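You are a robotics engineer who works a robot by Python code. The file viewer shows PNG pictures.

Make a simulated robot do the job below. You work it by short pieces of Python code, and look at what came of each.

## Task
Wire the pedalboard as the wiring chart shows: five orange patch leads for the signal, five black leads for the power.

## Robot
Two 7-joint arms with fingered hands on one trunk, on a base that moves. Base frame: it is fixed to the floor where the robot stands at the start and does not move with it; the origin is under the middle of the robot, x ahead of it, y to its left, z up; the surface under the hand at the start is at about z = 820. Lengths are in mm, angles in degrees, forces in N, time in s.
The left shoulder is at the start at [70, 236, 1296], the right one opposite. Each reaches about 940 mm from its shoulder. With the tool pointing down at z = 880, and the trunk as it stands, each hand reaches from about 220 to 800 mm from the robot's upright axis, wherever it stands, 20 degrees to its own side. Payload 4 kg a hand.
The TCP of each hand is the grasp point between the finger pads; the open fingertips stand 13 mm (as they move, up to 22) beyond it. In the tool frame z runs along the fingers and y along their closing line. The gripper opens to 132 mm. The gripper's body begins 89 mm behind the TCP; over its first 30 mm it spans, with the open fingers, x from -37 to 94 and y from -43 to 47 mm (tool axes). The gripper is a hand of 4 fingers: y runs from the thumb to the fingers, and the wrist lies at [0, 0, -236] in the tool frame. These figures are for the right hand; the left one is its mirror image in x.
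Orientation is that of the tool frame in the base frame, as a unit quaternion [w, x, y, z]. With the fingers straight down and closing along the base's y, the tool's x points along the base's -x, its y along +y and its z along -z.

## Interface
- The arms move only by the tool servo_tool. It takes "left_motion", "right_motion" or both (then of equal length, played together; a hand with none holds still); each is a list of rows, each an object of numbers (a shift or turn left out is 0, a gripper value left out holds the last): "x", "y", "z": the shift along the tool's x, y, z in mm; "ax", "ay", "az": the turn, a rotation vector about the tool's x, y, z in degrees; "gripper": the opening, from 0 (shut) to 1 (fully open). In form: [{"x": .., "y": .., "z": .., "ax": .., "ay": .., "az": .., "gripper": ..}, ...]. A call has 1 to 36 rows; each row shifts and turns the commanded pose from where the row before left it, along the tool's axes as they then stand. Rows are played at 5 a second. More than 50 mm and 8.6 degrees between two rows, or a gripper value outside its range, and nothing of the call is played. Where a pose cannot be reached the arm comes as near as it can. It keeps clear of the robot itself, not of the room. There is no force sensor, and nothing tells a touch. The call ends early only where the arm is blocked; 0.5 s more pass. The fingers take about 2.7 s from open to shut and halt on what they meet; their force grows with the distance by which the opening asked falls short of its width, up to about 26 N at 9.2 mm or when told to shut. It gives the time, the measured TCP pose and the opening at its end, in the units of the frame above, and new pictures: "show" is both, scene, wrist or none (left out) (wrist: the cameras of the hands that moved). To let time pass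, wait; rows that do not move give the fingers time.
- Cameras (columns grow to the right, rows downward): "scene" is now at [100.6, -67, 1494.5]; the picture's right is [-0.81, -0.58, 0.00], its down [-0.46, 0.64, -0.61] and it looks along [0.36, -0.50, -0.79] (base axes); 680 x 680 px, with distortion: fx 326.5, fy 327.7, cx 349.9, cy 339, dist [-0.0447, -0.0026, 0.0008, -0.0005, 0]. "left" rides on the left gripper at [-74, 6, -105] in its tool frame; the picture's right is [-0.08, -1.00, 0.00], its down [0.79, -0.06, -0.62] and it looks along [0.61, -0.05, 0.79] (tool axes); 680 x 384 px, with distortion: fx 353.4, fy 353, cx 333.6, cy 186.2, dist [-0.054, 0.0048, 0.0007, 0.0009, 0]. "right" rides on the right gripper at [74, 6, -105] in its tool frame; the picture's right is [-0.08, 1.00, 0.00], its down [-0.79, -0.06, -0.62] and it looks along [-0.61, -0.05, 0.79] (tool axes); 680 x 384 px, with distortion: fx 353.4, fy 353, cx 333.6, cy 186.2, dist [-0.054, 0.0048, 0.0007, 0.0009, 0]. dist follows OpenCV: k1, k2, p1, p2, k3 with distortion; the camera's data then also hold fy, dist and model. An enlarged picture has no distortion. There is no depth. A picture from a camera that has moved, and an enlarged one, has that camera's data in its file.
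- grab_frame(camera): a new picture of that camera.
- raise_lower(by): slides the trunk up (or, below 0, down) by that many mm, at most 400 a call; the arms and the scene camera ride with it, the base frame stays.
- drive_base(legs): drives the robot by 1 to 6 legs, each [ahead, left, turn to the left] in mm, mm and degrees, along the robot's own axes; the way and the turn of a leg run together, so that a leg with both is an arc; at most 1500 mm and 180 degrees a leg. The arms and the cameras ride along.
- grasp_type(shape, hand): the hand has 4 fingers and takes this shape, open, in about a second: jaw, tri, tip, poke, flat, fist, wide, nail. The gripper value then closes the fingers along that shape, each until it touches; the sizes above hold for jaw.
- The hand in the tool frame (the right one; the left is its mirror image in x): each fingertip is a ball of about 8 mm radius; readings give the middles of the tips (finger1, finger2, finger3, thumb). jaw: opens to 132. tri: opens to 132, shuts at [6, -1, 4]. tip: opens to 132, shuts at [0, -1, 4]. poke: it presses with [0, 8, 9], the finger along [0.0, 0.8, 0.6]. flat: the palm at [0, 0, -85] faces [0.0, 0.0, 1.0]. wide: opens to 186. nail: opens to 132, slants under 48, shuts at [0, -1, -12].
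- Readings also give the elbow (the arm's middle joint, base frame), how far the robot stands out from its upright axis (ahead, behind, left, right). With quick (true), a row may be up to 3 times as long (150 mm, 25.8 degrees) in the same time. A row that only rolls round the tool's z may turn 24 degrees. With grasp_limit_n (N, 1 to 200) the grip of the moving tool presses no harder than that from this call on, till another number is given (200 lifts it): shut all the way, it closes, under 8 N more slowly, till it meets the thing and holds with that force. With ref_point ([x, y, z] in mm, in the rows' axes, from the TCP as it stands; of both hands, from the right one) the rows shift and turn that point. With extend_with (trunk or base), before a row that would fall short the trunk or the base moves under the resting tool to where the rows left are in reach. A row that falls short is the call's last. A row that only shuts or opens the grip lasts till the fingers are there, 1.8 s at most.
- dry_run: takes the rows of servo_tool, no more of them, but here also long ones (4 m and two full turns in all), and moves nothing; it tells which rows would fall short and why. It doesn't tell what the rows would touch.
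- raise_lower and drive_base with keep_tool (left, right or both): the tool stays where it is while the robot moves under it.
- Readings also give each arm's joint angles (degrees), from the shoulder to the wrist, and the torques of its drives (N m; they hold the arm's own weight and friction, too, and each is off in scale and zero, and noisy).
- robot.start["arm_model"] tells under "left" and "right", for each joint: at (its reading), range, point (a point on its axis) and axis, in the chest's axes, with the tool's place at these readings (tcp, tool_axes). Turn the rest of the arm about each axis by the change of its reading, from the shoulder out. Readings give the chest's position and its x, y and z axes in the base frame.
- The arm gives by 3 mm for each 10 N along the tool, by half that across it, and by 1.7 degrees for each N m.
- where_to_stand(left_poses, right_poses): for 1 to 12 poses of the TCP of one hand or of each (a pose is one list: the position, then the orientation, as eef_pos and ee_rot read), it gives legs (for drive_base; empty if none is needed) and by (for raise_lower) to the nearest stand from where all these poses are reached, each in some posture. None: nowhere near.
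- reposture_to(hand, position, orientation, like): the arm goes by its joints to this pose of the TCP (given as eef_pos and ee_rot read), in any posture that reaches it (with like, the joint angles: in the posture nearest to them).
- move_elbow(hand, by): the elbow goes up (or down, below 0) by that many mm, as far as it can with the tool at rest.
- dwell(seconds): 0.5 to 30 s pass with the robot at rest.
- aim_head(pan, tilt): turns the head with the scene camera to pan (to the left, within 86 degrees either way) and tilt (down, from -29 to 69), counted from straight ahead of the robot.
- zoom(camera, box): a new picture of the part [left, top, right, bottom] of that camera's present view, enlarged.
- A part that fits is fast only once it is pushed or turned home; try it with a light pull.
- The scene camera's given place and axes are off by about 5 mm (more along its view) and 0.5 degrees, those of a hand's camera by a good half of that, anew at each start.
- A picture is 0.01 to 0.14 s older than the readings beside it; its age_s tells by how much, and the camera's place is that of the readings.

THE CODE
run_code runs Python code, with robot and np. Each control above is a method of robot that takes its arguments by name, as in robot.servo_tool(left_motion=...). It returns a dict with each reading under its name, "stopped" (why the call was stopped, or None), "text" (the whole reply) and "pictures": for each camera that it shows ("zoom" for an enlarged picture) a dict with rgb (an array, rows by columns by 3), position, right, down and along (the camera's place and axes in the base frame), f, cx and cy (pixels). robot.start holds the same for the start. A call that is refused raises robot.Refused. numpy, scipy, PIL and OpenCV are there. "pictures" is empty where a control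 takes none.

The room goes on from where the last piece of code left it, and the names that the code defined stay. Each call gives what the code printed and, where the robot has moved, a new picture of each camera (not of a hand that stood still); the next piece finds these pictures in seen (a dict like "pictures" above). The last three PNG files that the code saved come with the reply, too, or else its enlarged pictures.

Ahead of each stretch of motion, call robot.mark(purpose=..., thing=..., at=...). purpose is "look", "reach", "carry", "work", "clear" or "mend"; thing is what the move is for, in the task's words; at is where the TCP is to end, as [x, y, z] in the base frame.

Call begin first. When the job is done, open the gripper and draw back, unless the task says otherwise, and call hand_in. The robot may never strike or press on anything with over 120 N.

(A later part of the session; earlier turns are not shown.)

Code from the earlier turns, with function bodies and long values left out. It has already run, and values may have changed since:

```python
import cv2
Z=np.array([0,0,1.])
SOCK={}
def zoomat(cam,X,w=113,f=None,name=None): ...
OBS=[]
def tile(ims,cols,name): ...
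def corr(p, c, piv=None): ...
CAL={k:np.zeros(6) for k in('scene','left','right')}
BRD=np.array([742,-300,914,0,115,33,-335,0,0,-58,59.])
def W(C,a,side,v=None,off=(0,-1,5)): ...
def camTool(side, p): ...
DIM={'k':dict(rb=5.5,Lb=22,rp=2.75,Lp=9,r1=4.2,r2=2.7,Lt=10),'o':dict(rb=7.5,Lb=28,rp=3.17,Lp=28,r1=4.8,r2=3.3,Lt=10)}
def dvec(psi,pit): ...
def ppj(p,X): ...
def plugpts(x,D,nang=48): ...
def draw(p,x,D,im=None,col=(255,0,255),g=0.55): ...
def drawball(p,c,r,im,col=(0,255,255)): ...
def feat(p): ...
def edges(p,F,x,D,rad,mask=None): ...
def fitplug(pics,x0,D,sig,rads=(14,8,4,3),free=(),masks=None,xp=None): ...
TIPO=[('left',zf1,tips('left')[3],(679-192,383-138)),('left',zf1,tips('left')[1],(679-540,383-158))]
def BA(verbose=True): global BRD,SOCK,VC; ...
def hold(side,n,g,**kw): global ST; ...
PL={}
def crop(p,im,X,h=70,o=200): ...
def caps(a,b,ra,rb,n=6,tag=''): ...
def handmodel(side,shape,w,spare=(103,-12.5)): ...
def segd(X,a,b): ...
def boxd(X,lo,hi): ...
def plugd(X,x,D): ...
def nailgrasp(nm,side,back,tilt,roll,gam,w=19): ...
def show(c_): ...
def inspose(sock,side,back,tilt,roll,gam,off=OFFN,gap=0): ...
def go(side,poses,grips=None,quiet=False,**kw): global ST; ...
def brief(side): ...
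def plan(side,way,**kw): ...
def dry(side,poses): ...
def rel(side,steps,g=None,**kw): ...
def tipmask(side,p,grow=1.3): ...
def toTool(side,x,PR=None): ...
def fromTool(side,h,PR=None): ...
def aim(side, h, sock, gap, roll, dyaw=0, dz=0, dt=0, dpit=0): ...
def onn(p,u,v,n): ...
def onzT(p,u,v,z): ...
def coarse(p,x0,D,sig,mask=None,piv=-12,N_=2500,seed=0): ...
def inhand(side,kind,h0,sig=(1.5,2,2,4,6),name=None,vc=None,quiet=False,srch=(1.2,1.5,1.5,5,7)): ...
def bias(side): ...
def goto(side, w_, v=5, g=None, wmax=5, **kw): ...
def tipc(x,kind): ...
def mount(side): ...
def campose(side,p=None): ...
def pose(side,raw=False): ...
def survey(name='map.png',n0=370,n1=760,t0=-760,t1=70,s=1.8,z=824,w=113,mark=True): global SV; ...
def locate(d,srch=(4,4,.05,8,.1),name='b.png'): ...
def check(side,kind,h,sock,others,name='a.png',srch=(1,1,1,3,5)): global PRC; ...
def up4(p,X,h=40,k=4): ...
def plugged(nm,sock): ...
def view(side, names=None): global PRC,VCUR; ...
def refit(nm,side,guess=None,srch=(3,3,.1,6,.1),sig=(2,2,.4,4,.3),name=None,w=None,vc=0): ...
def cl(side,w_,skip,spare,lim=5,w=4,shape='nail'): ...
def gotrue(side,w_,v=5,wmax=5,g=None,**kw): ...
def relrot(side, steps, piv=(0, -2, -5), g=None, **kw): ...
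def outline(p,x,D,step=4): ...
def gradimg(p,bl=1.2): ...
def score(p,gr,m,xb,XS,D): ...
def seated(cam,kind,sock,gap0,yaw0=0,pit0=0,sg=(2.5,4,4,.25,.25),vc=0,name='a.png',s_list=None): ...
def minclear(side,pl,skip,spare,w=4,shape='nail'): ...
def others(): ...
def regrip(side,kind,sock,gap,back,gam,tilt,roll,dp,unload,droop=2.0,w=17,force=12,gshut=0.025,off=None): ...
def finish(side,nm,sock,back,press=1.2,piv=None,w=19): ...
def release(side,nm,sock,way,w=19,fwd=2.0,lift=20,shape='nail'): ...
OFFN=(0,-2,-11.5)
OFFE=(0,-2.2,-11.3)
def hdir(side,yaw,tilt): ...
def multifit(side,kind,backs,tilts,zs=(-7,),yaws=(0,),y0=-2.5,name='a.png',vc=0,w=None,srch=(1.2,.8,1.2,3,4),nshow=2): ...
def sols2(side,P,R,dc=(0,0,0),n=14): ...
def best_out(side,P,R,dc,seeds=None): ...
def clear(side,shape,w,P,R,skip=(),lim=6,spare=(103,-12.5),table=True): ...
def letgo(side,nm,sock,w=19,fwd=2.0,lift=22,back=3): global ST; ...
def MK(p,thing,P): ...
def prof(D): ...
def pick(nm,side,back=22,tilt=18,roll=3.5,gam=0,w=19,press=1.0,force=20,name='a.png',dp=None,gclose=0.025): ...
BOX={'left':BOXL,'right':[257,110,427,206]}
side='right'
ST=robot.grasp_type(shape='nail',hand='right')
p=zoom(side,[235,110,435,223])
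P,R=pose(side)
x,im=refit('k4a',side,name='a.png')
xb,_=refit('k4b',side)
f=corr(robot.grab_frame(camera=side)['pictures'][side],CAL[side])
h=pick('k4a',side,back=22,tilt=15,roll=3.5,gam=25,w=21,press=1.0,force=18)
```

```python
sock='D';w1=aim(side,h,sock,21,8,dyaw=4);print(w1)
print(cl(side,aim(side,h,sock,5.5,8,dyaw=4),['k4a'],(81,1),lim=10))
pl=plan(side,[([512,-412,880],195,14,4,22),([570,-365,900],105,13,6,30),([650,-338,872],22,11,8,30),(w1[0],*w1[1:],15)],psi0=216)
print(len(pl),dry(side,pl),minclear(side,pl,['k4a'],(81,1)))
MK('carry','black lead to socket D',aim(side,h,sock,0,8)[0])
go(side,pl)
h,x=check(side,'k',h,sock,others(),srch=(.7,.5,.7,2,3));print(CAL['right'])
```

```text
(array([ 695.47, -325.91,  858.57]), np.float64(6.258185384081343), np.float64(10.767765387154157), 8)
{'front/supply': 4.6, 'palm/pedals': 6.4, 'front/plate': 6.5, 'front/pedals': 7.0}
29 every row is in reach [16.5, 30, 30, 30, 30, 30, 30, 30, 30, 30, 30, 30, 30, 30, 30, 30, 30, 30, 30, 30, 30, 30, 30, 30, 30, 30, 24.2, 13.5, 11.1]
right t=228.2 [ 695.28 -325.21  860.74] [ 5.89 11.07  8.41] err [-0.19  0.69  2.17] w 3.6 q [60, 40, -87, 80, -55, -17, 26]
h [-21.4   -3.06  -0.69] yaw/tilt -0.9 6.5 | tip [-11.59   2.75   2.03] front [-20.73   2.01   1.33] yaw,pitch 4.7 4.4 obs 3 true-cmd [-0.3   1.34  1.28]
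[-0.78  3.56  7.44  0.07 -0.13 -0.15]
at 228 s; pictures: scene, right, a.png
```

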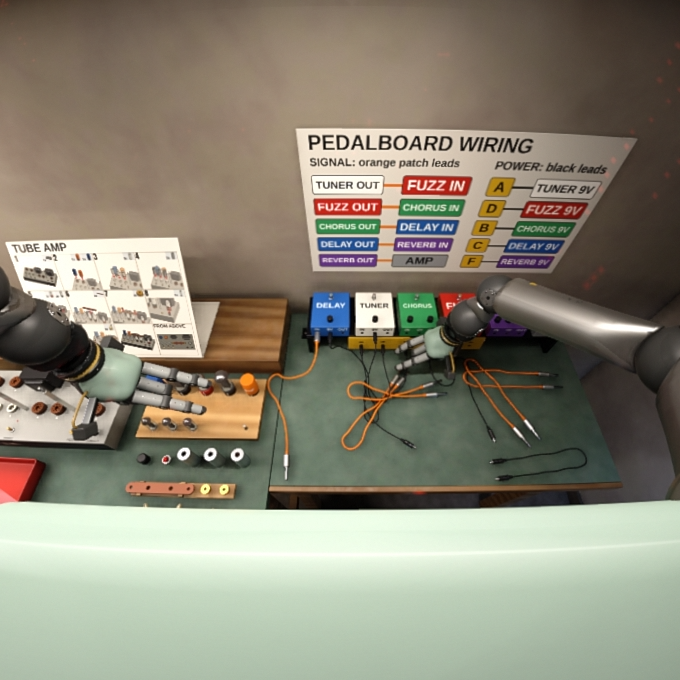

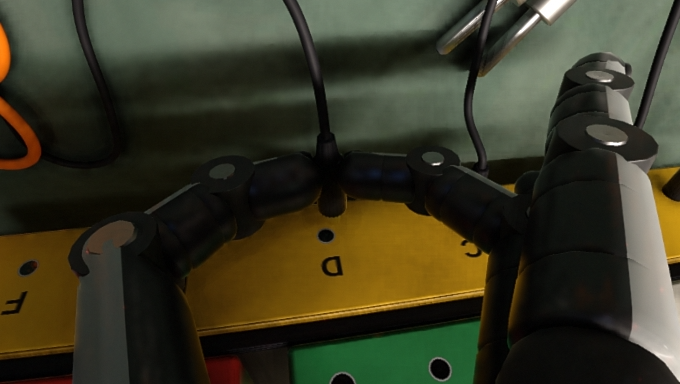

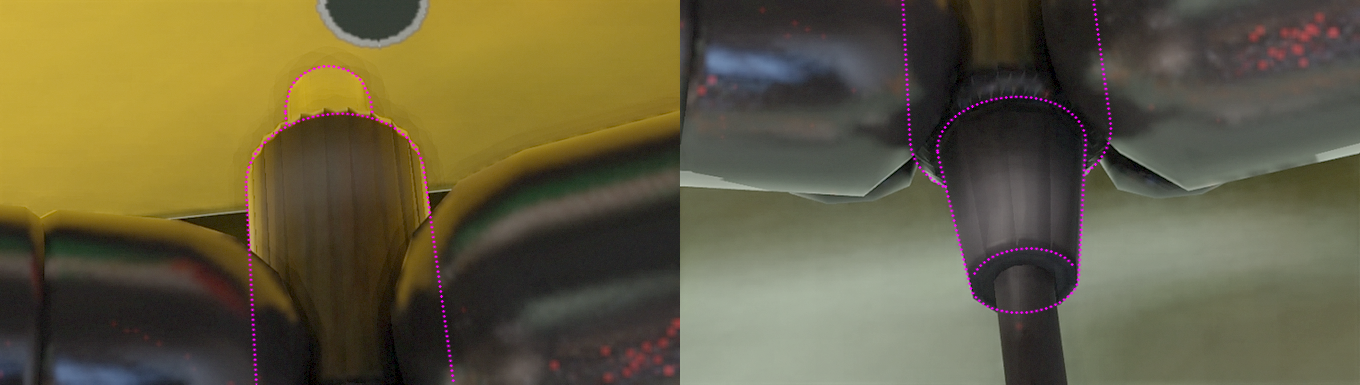

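```python
MK('work','black plug into socket D',aim(side,h,sock,0,8)[0])
w2=aim(side,h,sock,11,8,dyaw=3.5,dpit=3.5,dt=-.56,dz=-.56);print(w2,cl(side,aim(side,h,sock,5.3,8,dyaw=3.5,dpit=3.5),['k4a'],(88,-1),lim=8))
gotrue(side,w2,v=5,g=0.0,grasp_limit_n=13)
h,x=check(side,'k',h,sock,others(),srch=(.5,.3,.5,1,2));print(ST['right_fingertips'])
```

```text
(array([ 704.86, -326.78,  858.25]), np.float64(4.634287108672855), np.float64(10.139502175667676), 8) {'front/supply': 3.7, 'front/plate': 5.4, 'front/pedals': 6.0, 'palm/pedals': 7.0}
right t=229.2 [ 706.11 -326.89  856.46] [5.11 9.99 7.9 ] err [ 0.95  1.23 -0.52] w 3.6 q [61, 38, -87, 76, -56, -16, 26]
h [-21.41  -3.13  -0.81] yaw/tilt -1.1 5.8 | tip [-1.59 -0.1  -0.66] front [-10.73  -0.68  -1.32] yaw,pitch 3.6 4.1 obs 3 true-cmd [-0.01  1.12  0.46]
[[22.9, 83.8, 1.6], [-1.2, 7.4, -11.0], [-22.5, 77.0, 4.3], [0.0, -14.0, -12.4]]
at 229 s; pictures: scene, right, a.png
```

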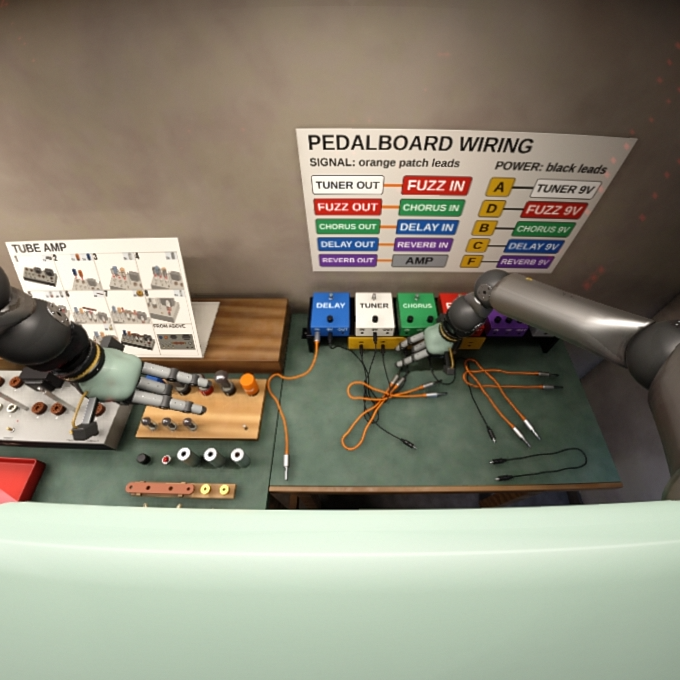

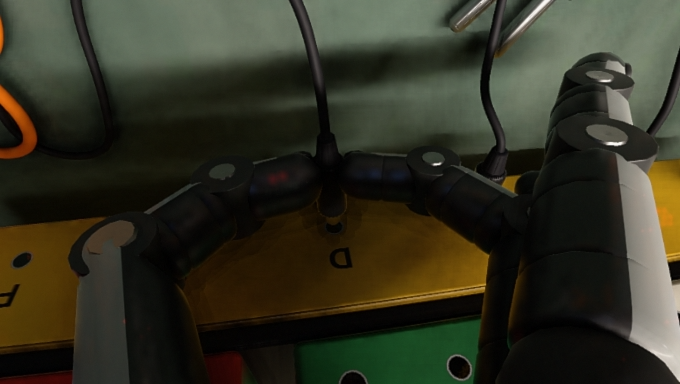

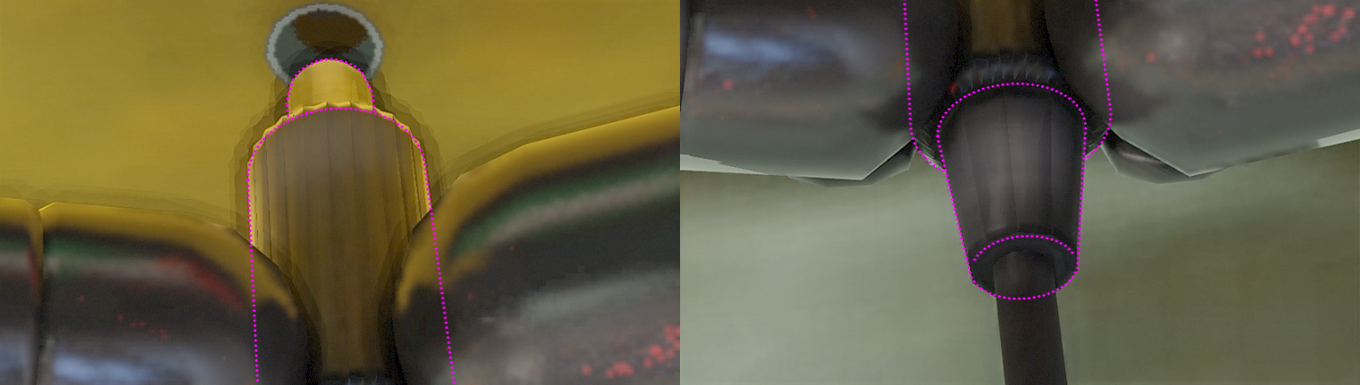

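```python
tq0=np.array(ST['right_joint torques'])
rel(side,[(.7,.1,.8),(2,0.1,.1),(2,.1,.2),(2.2,0,.3)])
print('push',np.array(ST['right_joint torques'])-tq0)
dp=view(side);x,y,im=seated(side,'k',sock,5.3,3,3,vc=VCUR)
```

```text
right t=230.4 [ 710.35 -327.11  857.4 ] [ 5.14 10.02  7.85] err [-1.71  0.71 -0.98] w 3.7 q [61, 37, -87, 74, -57, -15, 25]
push [ 1.93  0.27  1.15 -0.42  0.76 -0.43  0.06]
obs 2 true-cmd [-1.32  0.42 -0.82]
D gap 5.65 yaw 5.1 pitch 5.4 off [-0.2  -0.04] score 0.19
at 230 s; pictures: scene, right, a.png
```

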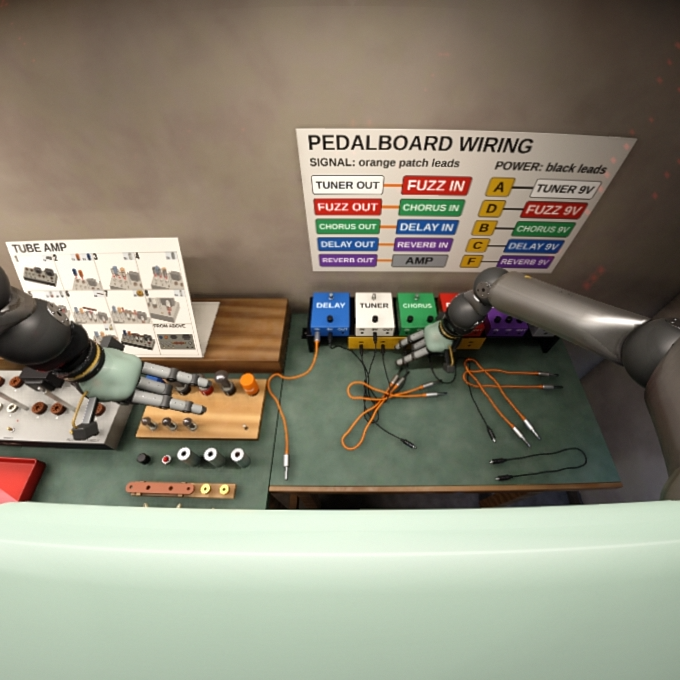

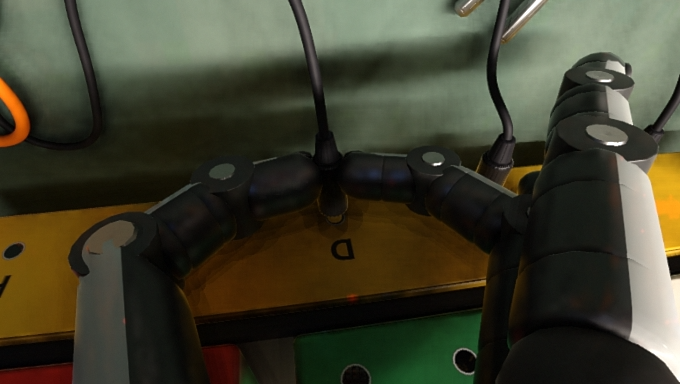

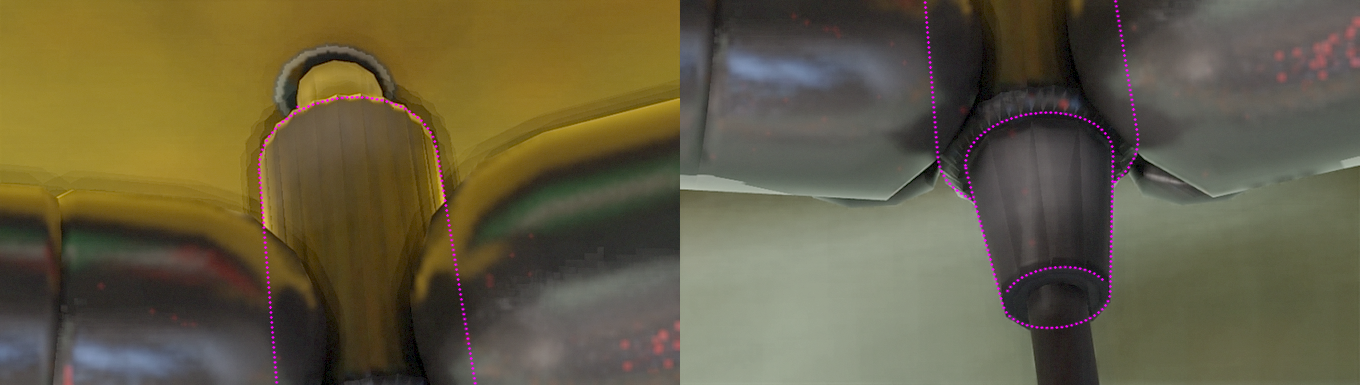

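```python
rel(side,[(.8,2.0,1.8)],quiet=True)
dp=view(side);x,y,im=seated(side,'k',sock,5,1,2,vc=VCUR,name=None)
Cg=SOCK[sock]-[27.5,0,0];print(cl(side,W(Cg,(6,15,8),side,None,OFFE),['k4a'],(88,-1),lim=8,w=5))
regrip(side,'k',sock,y[0],28.0,6,15,8,np.array([0.2,1.0,0.3]),(-2,0,0),droop=2.0,w=17,force=12,gshut=0.0)
dp=view(side);x,y,im=seated(side,'k',sock,y[0],0,2,vc=VCUR)
P,R=PRC;print('pinch',P+R@np.array(OFFE)-SOCK[sock],ST['right_fingertips'])
```

```text
obs 2 true-cmd [-1.38 -1.1  -1.79]
D gap 5.63 yaw 4.9 pitch 2.6 off [-0.07  0.02] score 0.18
{'front/supply': 4.8}
right t=232.2 [ 711.04 -325.22  858.67] [ 5.08 10.05  7.91] err [ 0.18  0.59 -1.51] w 16.4 q [62, 37, -86, 74, -57, -15, 25]
right t=233.3 [ 707.35 -324.8   848.51] [ 5.71 15.05  8.3 ] err [ 1.6   0.25 -1.48] w 16.6 q [58, 40, -87, 80, -50, -19, 24]
right t=235.0 [ 705.47 -323.78  849.2 ] [ 5.66 15.05  8.28] err [-0.28  1.27 -0.78] w 2.7 q [58, 40, -87, 80, -50, -19, 24]
obs 1 true-cmd [-0.55  0.93 -0.84]
D gap 4.21 yaw -1.2 pitch -4.2 off [0.24 0.22] score 0.26
pinch [-34.4    0.03  -3.18] [[22.5, 89.0, -1.1], [0.1, 7.7, -10.6], [-22.8, 89.8, -2.6], [-0.4, -12.2, -13.0]]
at 235 s; pictures: scene, right, b.png, a.png
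```

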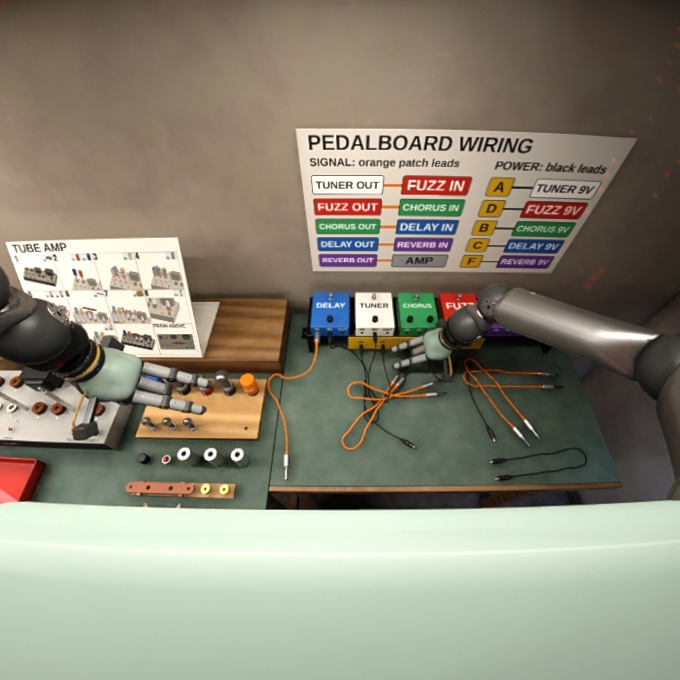

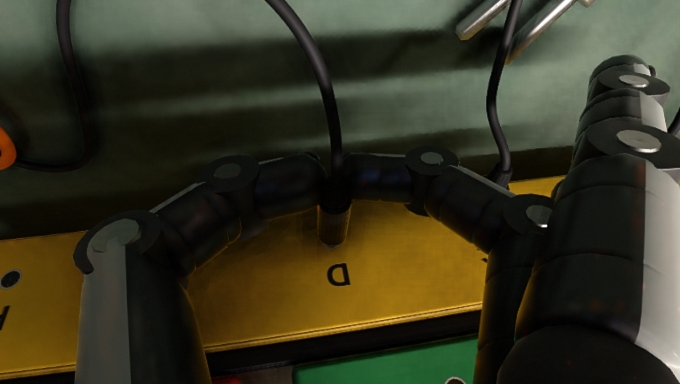

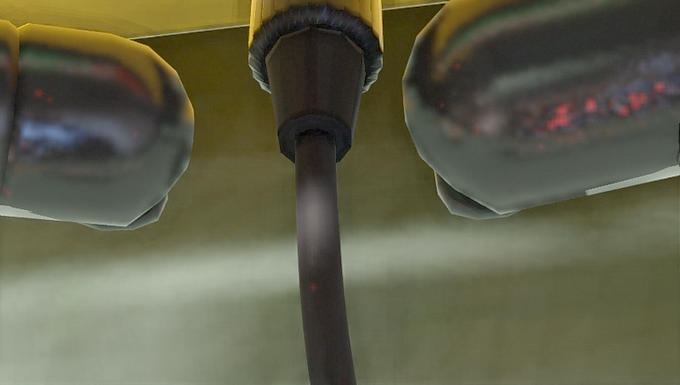

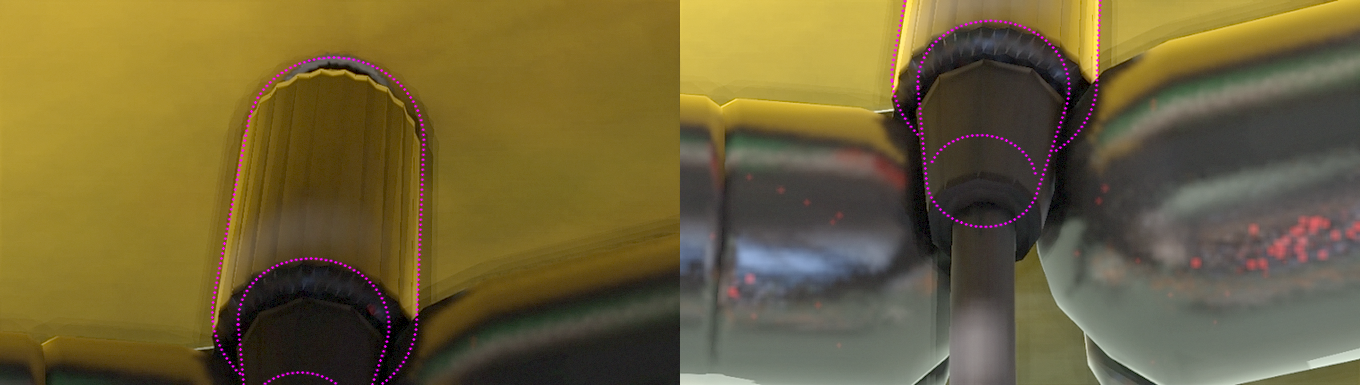

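```python
x,y,im=seated(side,'k',sock,5.6,0,0,sg=(.5,3,3,.25,.25),vc=VCUR,s_list=(-8,-24))
```

```text
D gap 5.88 yaw 0.1 pitch -6.3 off [ 0.56 -0.05] score 0.29
at 235 s; pictures: a.png
```

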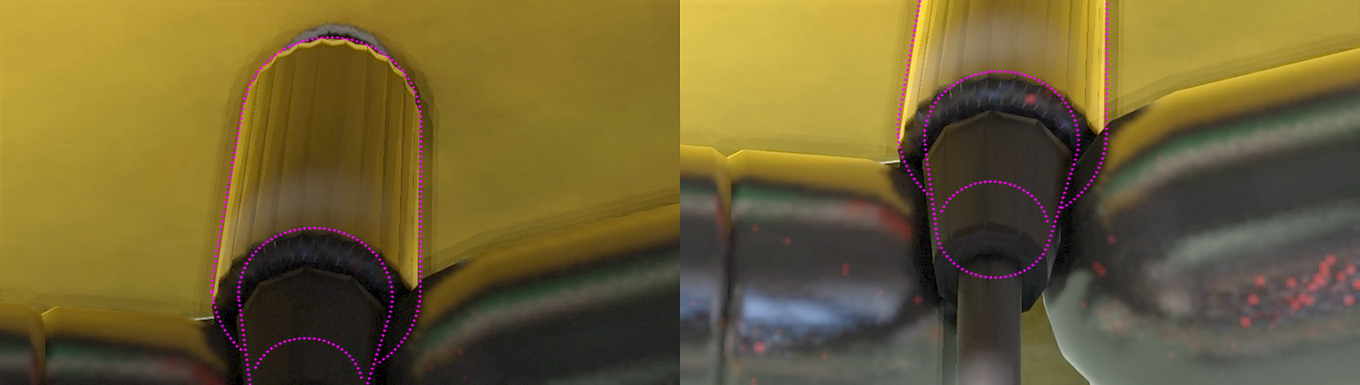

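```python
rel(side,[(2.5,0,0),(2.5,0,.2),(2.5,0,.3),(2.5,0,.3)])
print('push',np.array(ST['right_joint torques'])-tq0)
dp=view(side);x,y,im=seated(side,'k',sock,0,0,0,sg=(2,2,2,.25,.25),vc=VCUR,s_list=(-8,-24));P,R=PRC;print('pinch',P+R@np.array(OFFE)-SOCK[sock])
```

```text
right t=236.3 [ 708.9  -325.37  847.52] [ 5.85 14.83  8.17] err [-6.85 -0.32 -3.26] w 1.5 q [59, 40, -87, 78, -50, -19, 23]
push [ 7.28  0.16  5.09 -2.03  3.55 -1.13  0.03]
obs 0 true-cmd [-6.85 -0.32 -3.26]
D gap 0.15 yaw -1.8 pitch -5.5 off [-0.13 -0.14] score 0.29
pinch [-30.64  -1.2   -4.79]
at 236 s; pictures: scene, a.png
```

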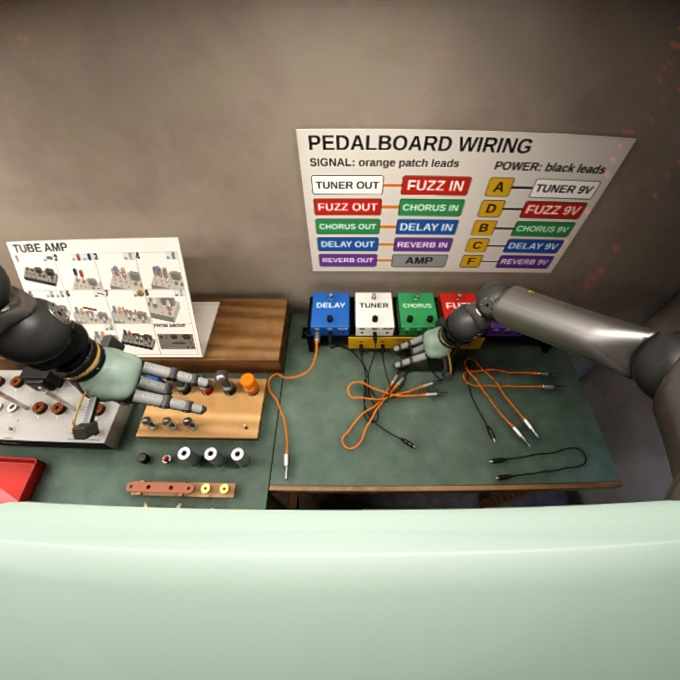

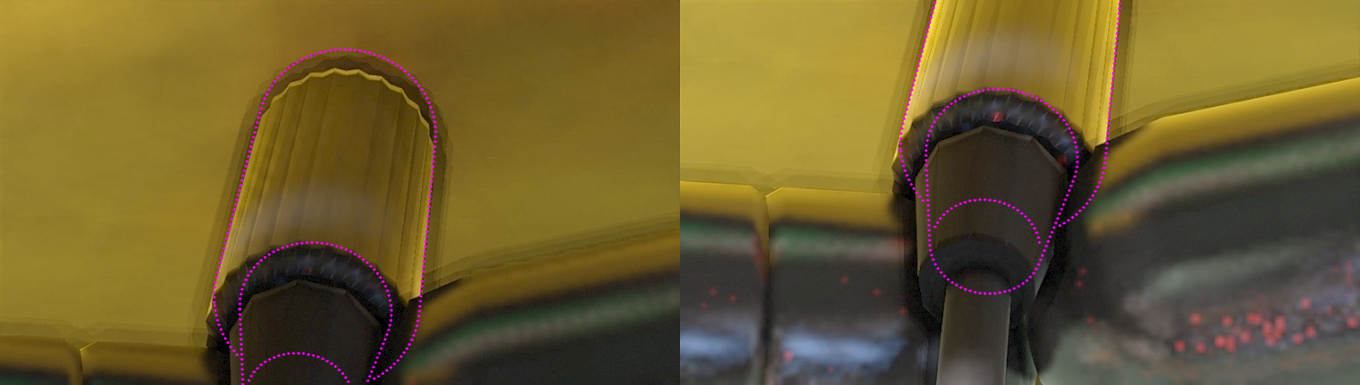

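```python
MK('mend','black plug in socket D',SOCK[sock]-[30,0,0])
rel(side,[(-4.5,0,-.5),(-1.5,0,2.3)],g=[11/132,11/132])
dp=view(side);P,R=PRC;print('pinch',P+R@np.array(OFFE)-SOCK[sock])
x,y,im=seated(side,'k',sock,1.8,0,0,sg=(1.5,1.5,1.5,.25,.25),vc=VCUR,s_list=(-8,-24));print(ST['right_fingertips'])
```

```text
right t=237.3 [ 711.14 -324.54  853.06] [ 5.71 15.14  8.26] err [1.39 0.52 0.47] w 10.8 q [59, 40, -86, 79, -50, -19, 24]
obs 1 true-cmd [1.23 0.8  0.58]
pinch [-28.62  -0.1    0.84]
D gap 2.10 yaw -2.3 pitch -1.1 off [0.37 0.04] score 0.47
[[23.0, 84.1, 2.1], [-0.6, 13.4, -11.0], [-23.0, 85.2, 1.3], [0.6, -15.6, -13.2]]
at 237 s; pictures: scene, right, a.png
```

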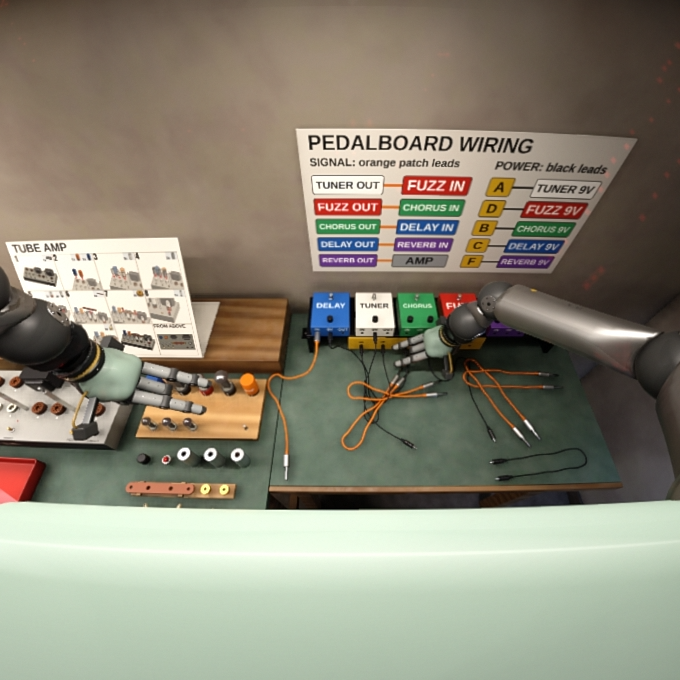

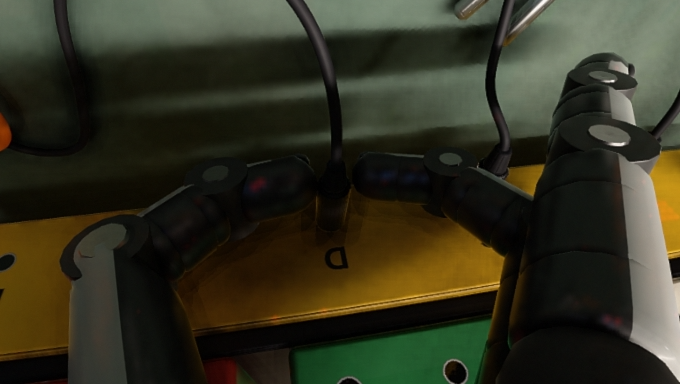

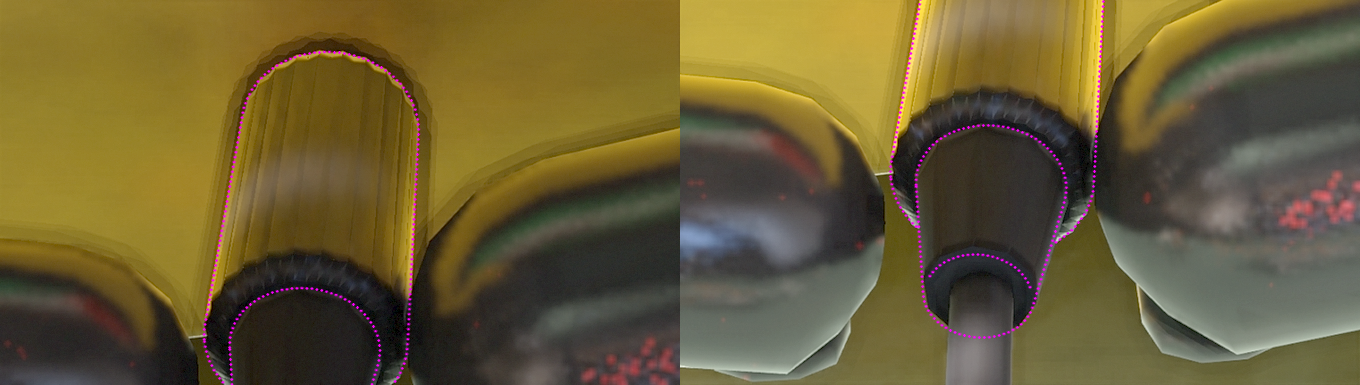

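```python
MK('work','black plug into socket D',SOCK[sock]-[27,0,0])
rel(side,[(-.5,.3,-.3)],g=0.0,quiet=True,grasp_limit_n=14);hold(side,1,0.0)
rel(side,[(2,0,.3),(2,0,.7),(2,0,.7)])
print('push',np.array(ST['right_joint torques'])-tq0)
dp=view(side);P,R=PRC;print('pinch',P+R@np.array(OFFE)-SOCK[sock])
x,y,im=seated(side,'k',sock,0,0,0,sg=(1.5,1.2,1.2,.25,.25),vc=VCUR,s_list=(-8,-24))
```

```text
right t=239.7 [ 709.97 -324.24  852.65] [ 5.82 14.95  8.35] err [0.72 0.51 0.37] w 6.1 q [59, 40, -86, 79, -50, -19, 24]
right t=240.8 [ 713.75 -324.21  851.82] [ 5.89 14.83  8.17] err [-1.5   0.54 -2.16] w 6.1 q [59, 39, -86, 78, -50, -19, 23]
push [ 3.69  0.98  2.59 -1.36  1.58 -0.82  0.09]
obs 1 true-cmd [-1.24  0.36 -1.31]
pinch [-25.54  -0.24   0.39]
D gap -0.40 yaw -1.5 pitch -0.7 off [0.58 0.11] score 0.16
at 241 s; pictures: scene, right, a.png
```

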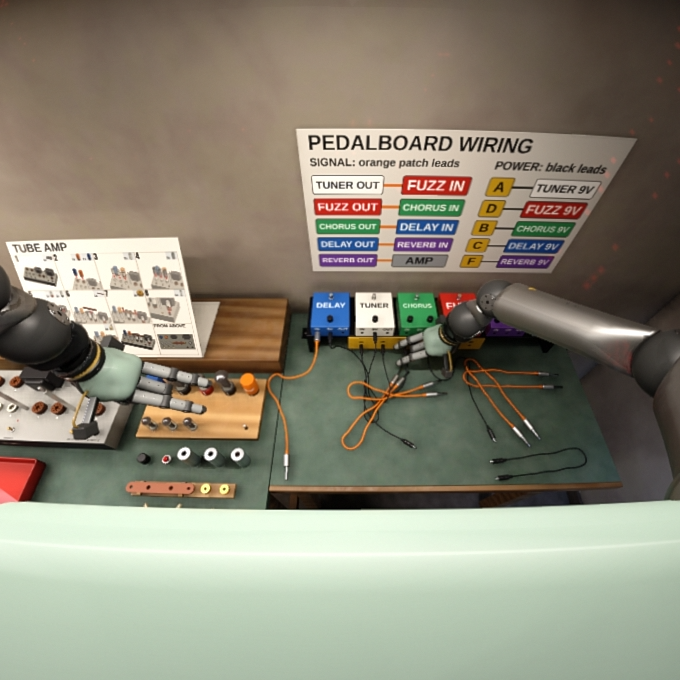

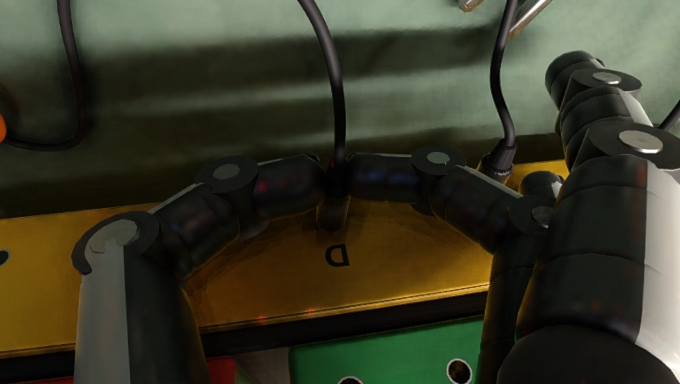

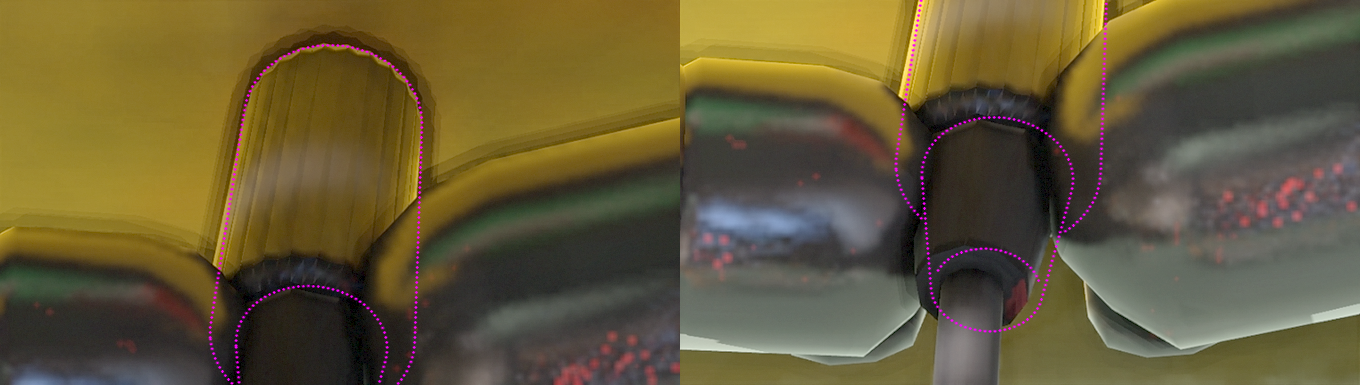

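```python
rel(side,[(1.8,.1,.6),(0,0,0),(-3,0,-1),(-3,0,-1)])
print('pull',np.array(ST['right_joint torques'])-tq0)
dp=view(side);P,R=PRC;print('pinch',P+R@np.array(OFFE)-SOCK[sock])
x,y,im=seated(side,'k',sock,0,0,0,sg=(1.5,1.2,1.2,.25,.25),vc=VCUR,s_list=(-8,-24))
locate({'k5a':None,'k5b':None,'k4b':None})
for rl in (3.5,5):
    for gm in (-25,0,15,25):
        C,a,P,R=nailgrasp('k5a','right',21,17,rl,gm,20);m,q=best_out('right',P,R,(0,0,0));print(rl,gm,np.round(C,1),show(clear('right','nail',20,P,R,['k5a','k4a'],4)),round(m),np.round(q).astype(int).tolist())
```

```text
right t=242.3 [ 711.47 -324.53  851.85] [ 5.62 14.96  8.2 ] err [ 0.42  0.12 -0.73] w 5.2 q [59, 40, -86, 79, -50, -19, 24]
pull [-4.08 -0.02 -0.85  2.09 -1.01  0.62  0.06]
obs 0 true-cmd [ 0.42  0.12 -0.73]
pinch [-28.11  -0.37  -0.43]
D gap -0.22 yaw -2.0 pitch -1.9 off [-0.14 -0.03] score 0.21
k5a [ 434.43 -453.43  825.58   96.21   -0.08] (69, 0.82) 0.76
k5b [ 396.57 -457.9   825.55   96.66    0.16] (73, 0.71) 0.74
k4b [ 488.83 -468.16  825.35 -165.18   -0.13] (69, 0.48) 0.78
3.5 -25 [ 436.7 -474.3  830.2] {'fmid/k5b': -1.5, 'fdist/k5b': -0.3, 'rear/mat': 3.0, 'ftip/mat': 3.2} 39 [33, 76, -83, 105, -37, -7, -54]
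3.5 0 [ 436.7 -474.3  830.2] {'tmid/k4b': -3.2, 'tdist/k4b': -2.8, 'fmid/k5b': -1.5, 'fdist/k5b': -1.3, 'rear/mat': 3.0, 'ftip/mat': 3.2} 41 [53, 72, -102, 101, -43, -1, -73]
3.5 15 [ 436.7 -474.3  830.2] {'fmid/k5b': 0.6, 'tmid/k4b': 0.9, 'tdist/k4b': 1.3, 'fdist/k5b': 1.4, 'rear/mat': 3.0, 'ftip/mat': 3.2} 36 [57, 69, -105, 99, -48, 0, -86]
3.5 25 [ 436.7 -474.3  830.2] {'fmid/k5b': 2.7, 'rear/mat': 3.0, 'fdist/k5b': 3.1, 'ftip/mat': 3.2} 33 [60, 67, -107, 98, -51, 0, -94]
5 -25 [ 436.7 -474.3  830.7] {'fmid/k5b': 0.1, 'fdist/k5b': 1.0} 40 [34, 76, -82, 104, -39, -5, -54]
5 0 [ 436.7 -474.3  830.7] {'tmid/k4b': -3.6, 'tdist/k4b': -3.2, 'fdist/k5b': 0.0, 'fmid/k5b': -0.0} 39 [54, 71, -102, 100, -45, -1, -73]
5 15 [ 436.7 -474.3  830.7] {'tmid/k4b': 0.6, 'tdist/k4b': 1.0, 'fmid/k5b': 2.1, 'fdist/k5b': 2.7} 34 [58, 68, -105, 98, -50, 0, -85]
5 25 [ 436.7 -474.3  830.7] {} 31 [60, 66, -107, 97, -53, 0, -93]
at 242 s; pictures: scene, a.png, b.png
```

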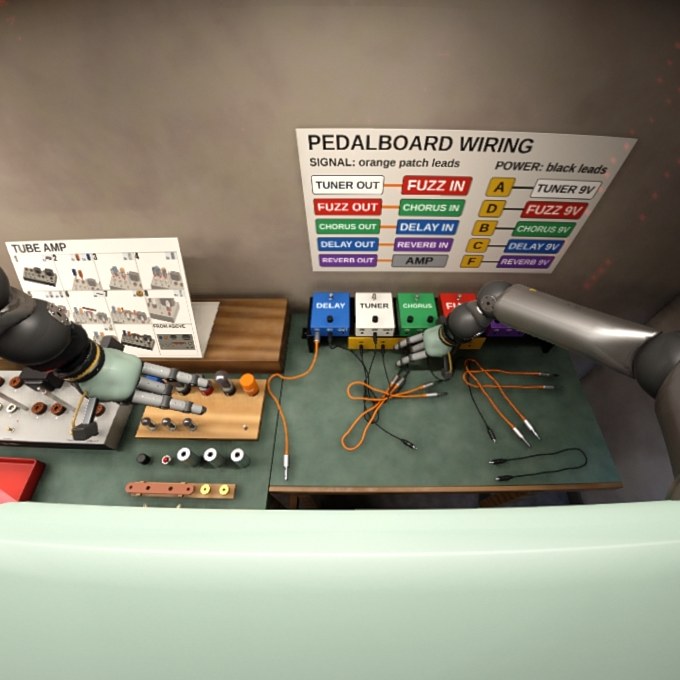

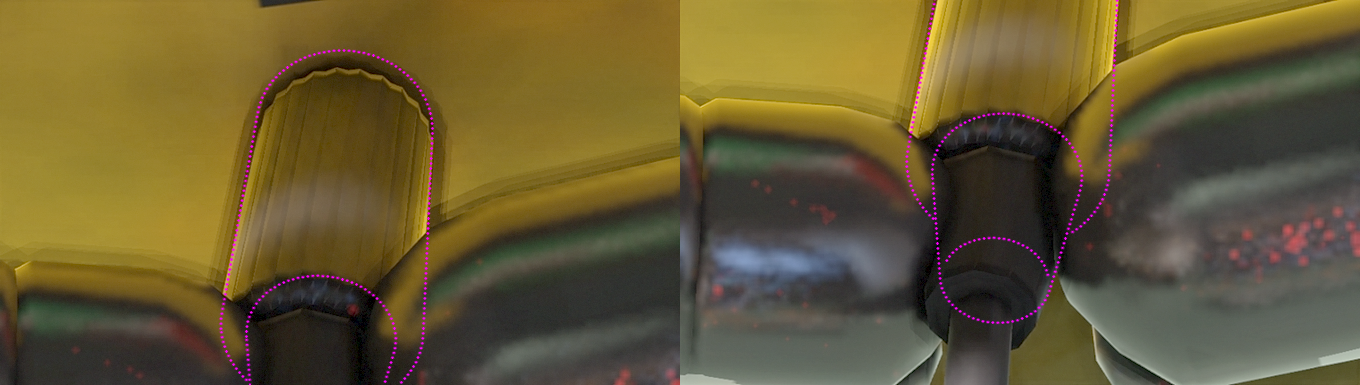

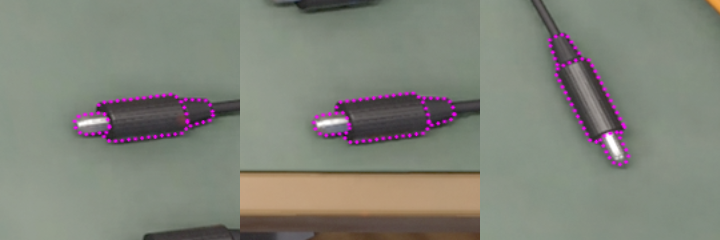

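```python
def faceortho(p,sock,t0=-14,t1=14,z0=-6,z1=22,s=10):
    tb=dvec(BRD[3]+90,0);ts=np.arange(t1,t0,-1/s);zs=np.arange(z1,z0,-1/s);TT,ZZ=np.meshgrid(ts,zs)
    X=SOCK[sock]+TT[...,None]*tb+ZZ[...,None]*Z;U=ppj(p,X)
    return cv2.remap(p['rgb'],U[...,0].astype(np.float32),U[...,1].astype(np.float32),cv2.INTER_LINEAR)
refs=[corr(o[3],CAL[o[0]]+VC[(o[0],o[1])]) for o in OBS if o[2]=='D' and o[0]=='right']
pn=corr(zoomat(side,SOCK['D']+[0,0,8]),CAL[side])
ims=[faceortho(r_,'D') for r_ in refs[-3:]]+[faceortho(pn,'D')];print(len(refs))
tile([(255*(i/255.)**.6).astype(np.uint8) for i in ims],4,'a.png')
```

```text
3
at 242 s; pictures: a.png
```

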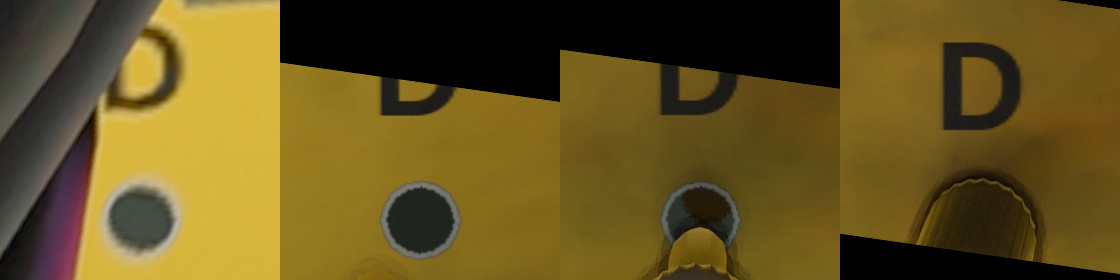

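```python
letgo(side,'k4a','D',w=17,fwd=1.5,lift=20,back=8)
C,a,P,R=nailgrasp('k5a',side,21,19,4,25,21);dp=np.array([3,1.5,0])
way=[([610,-375,925],35,17,7,35),W(C+[0,0,36]-dp,a,side,25,OFFN)]
pl=plan(side,way);print(len(pl),dry(side,pl),minclear(side,pl,[],(103,-12),19))
MK('reach','black lead for socket F',P);go(side,pl,[21/132]*len(pl))
x,im=refit('k5a',side,name='a.png');xb,_=refit('k5b',side)
seated('scene','k','D',0,vc=VC[('scene',2)],name='b.png',s_list=(-10,));
```

```text
right t=245.0 [ 699.19 -327.53  871.37] [ 5.72 14.9   8.34] err [-0.47  0.31 -0.35] w 16.9 q [59, 43, -85, 84, -52, -20, 26]
16 every row is in reach [28.8, 30, 30, 30, 30, 30, 30, 30, 30, 30, 30, 30, 30, 30, 30, 28.3]
right t=248.6 [ 428.44 -474.59  855.29] [121.33  19.55   3.83] err [-0.96 -0.56 -0.39] w 19.6 q [61, 71, -103, 102, -57, 2, -93]
k5a [ 432.52 -452.31  825.21   96.35    0.65] moved [-1.9   1.12 -0.37  0.14  0.73] (243, 0.63) 0.65
k5b [ 394.64 -456.61  825.14   96.01    0.75] moved [-1.94  1.3  -0.42 -0.65  0.59] (222, 0.49) 0.62
D gap -0.74 yaw -3.2 pitch 1.4 off [-0.06  0.06] score 0.79
at 249 s; pictures: scene, right, a.png, b.png
```

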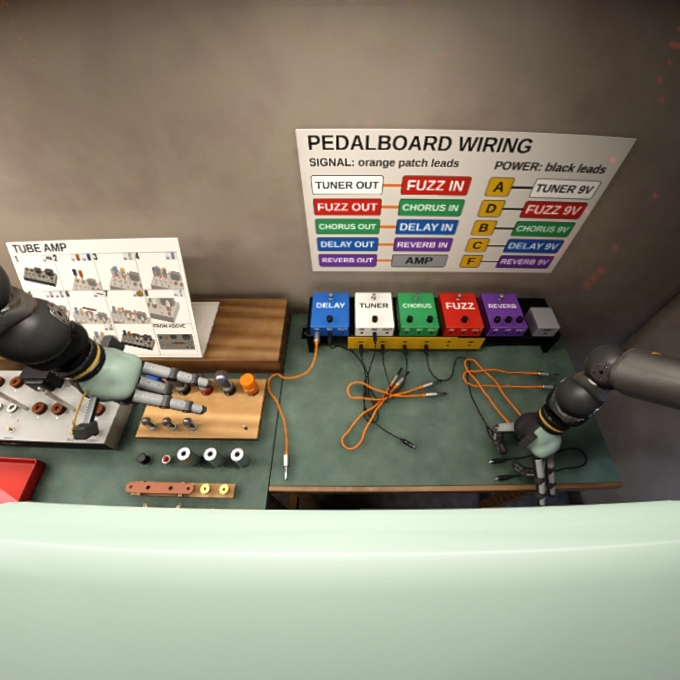

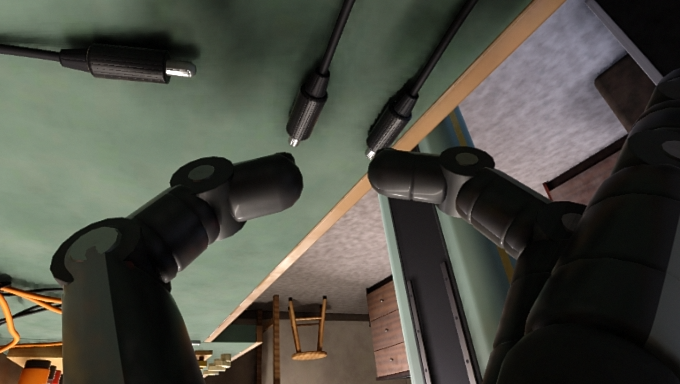

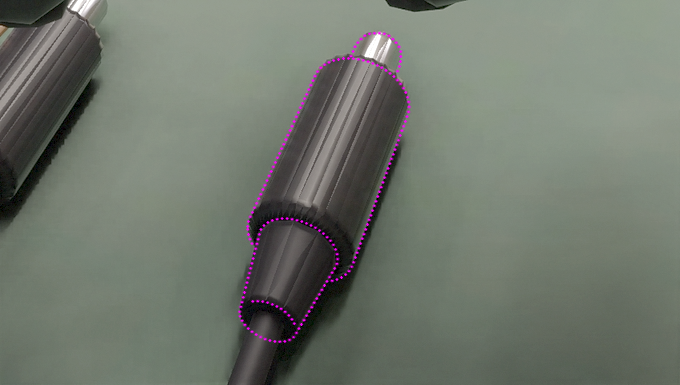

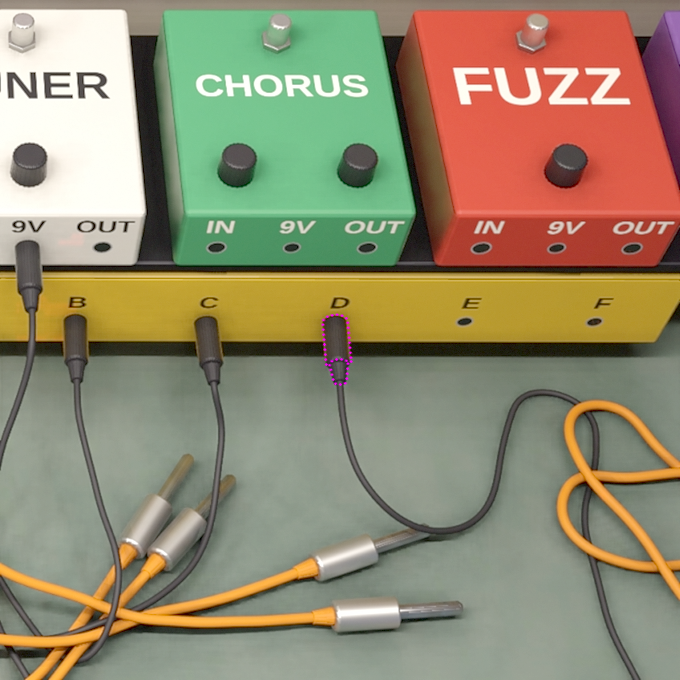

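```python
x[2]=825.5;x[4]=0;PL['k5a']=x;PL['k5b']=xb
h=pick('k5a',side,back=21.5,tilt=19,roll=3.5,gam=25,w=21,press=1.3,force=15)
```

```text
right t=250.0 [ 431.82 -470.55  818.91] [121.07  19.28   3.31] err [0.19 0.76 0.45] w 20.5 q [57, 67, -103, 97, -52, 2, -95]
right t=251.3 [ 431.96 -470.51  818.47] [121.07  19.26   3.27] err [0.32 0.79 0.02] w 8.2 q [57, 67, -103, 97, -52, 2, -95]
right t=253.2 [ 431.36 -469.69  834.93] [121.1   19.3    3.49] err [-0.28  1.62 -1.53] w 5.0 q [58, 68, -102, 100, -54, 1, -94]
0.474 back 21.4 axis at pinch [-2.36 -4.32] yaw/tilt -1.9 15.1
0.459 back 20.2 axis at pinch [-2.29 -5.56] yaw/tilt -1.9 15.9
0.459 back 20.5 axis at pinch [-2.25 -5.21] yaw/tilt -2.1 15.5
0.455 back 20.3 axis at pinch [-2.28 -5.45] yaw/tilt -2.0 15.7
0.436 back 19.2 axis at pinch [-2.2  -6.61] yaw/tilt -2.1 15.9
in hand [-20.76  -2.98   1.3 ] yaw/tilt -2.0 14.7 world [ 423.86 -450.83  840.37  118.85    4.46] (295, 0.56) score 0.50
at 253 s; pictures: scene, right, a.png
```

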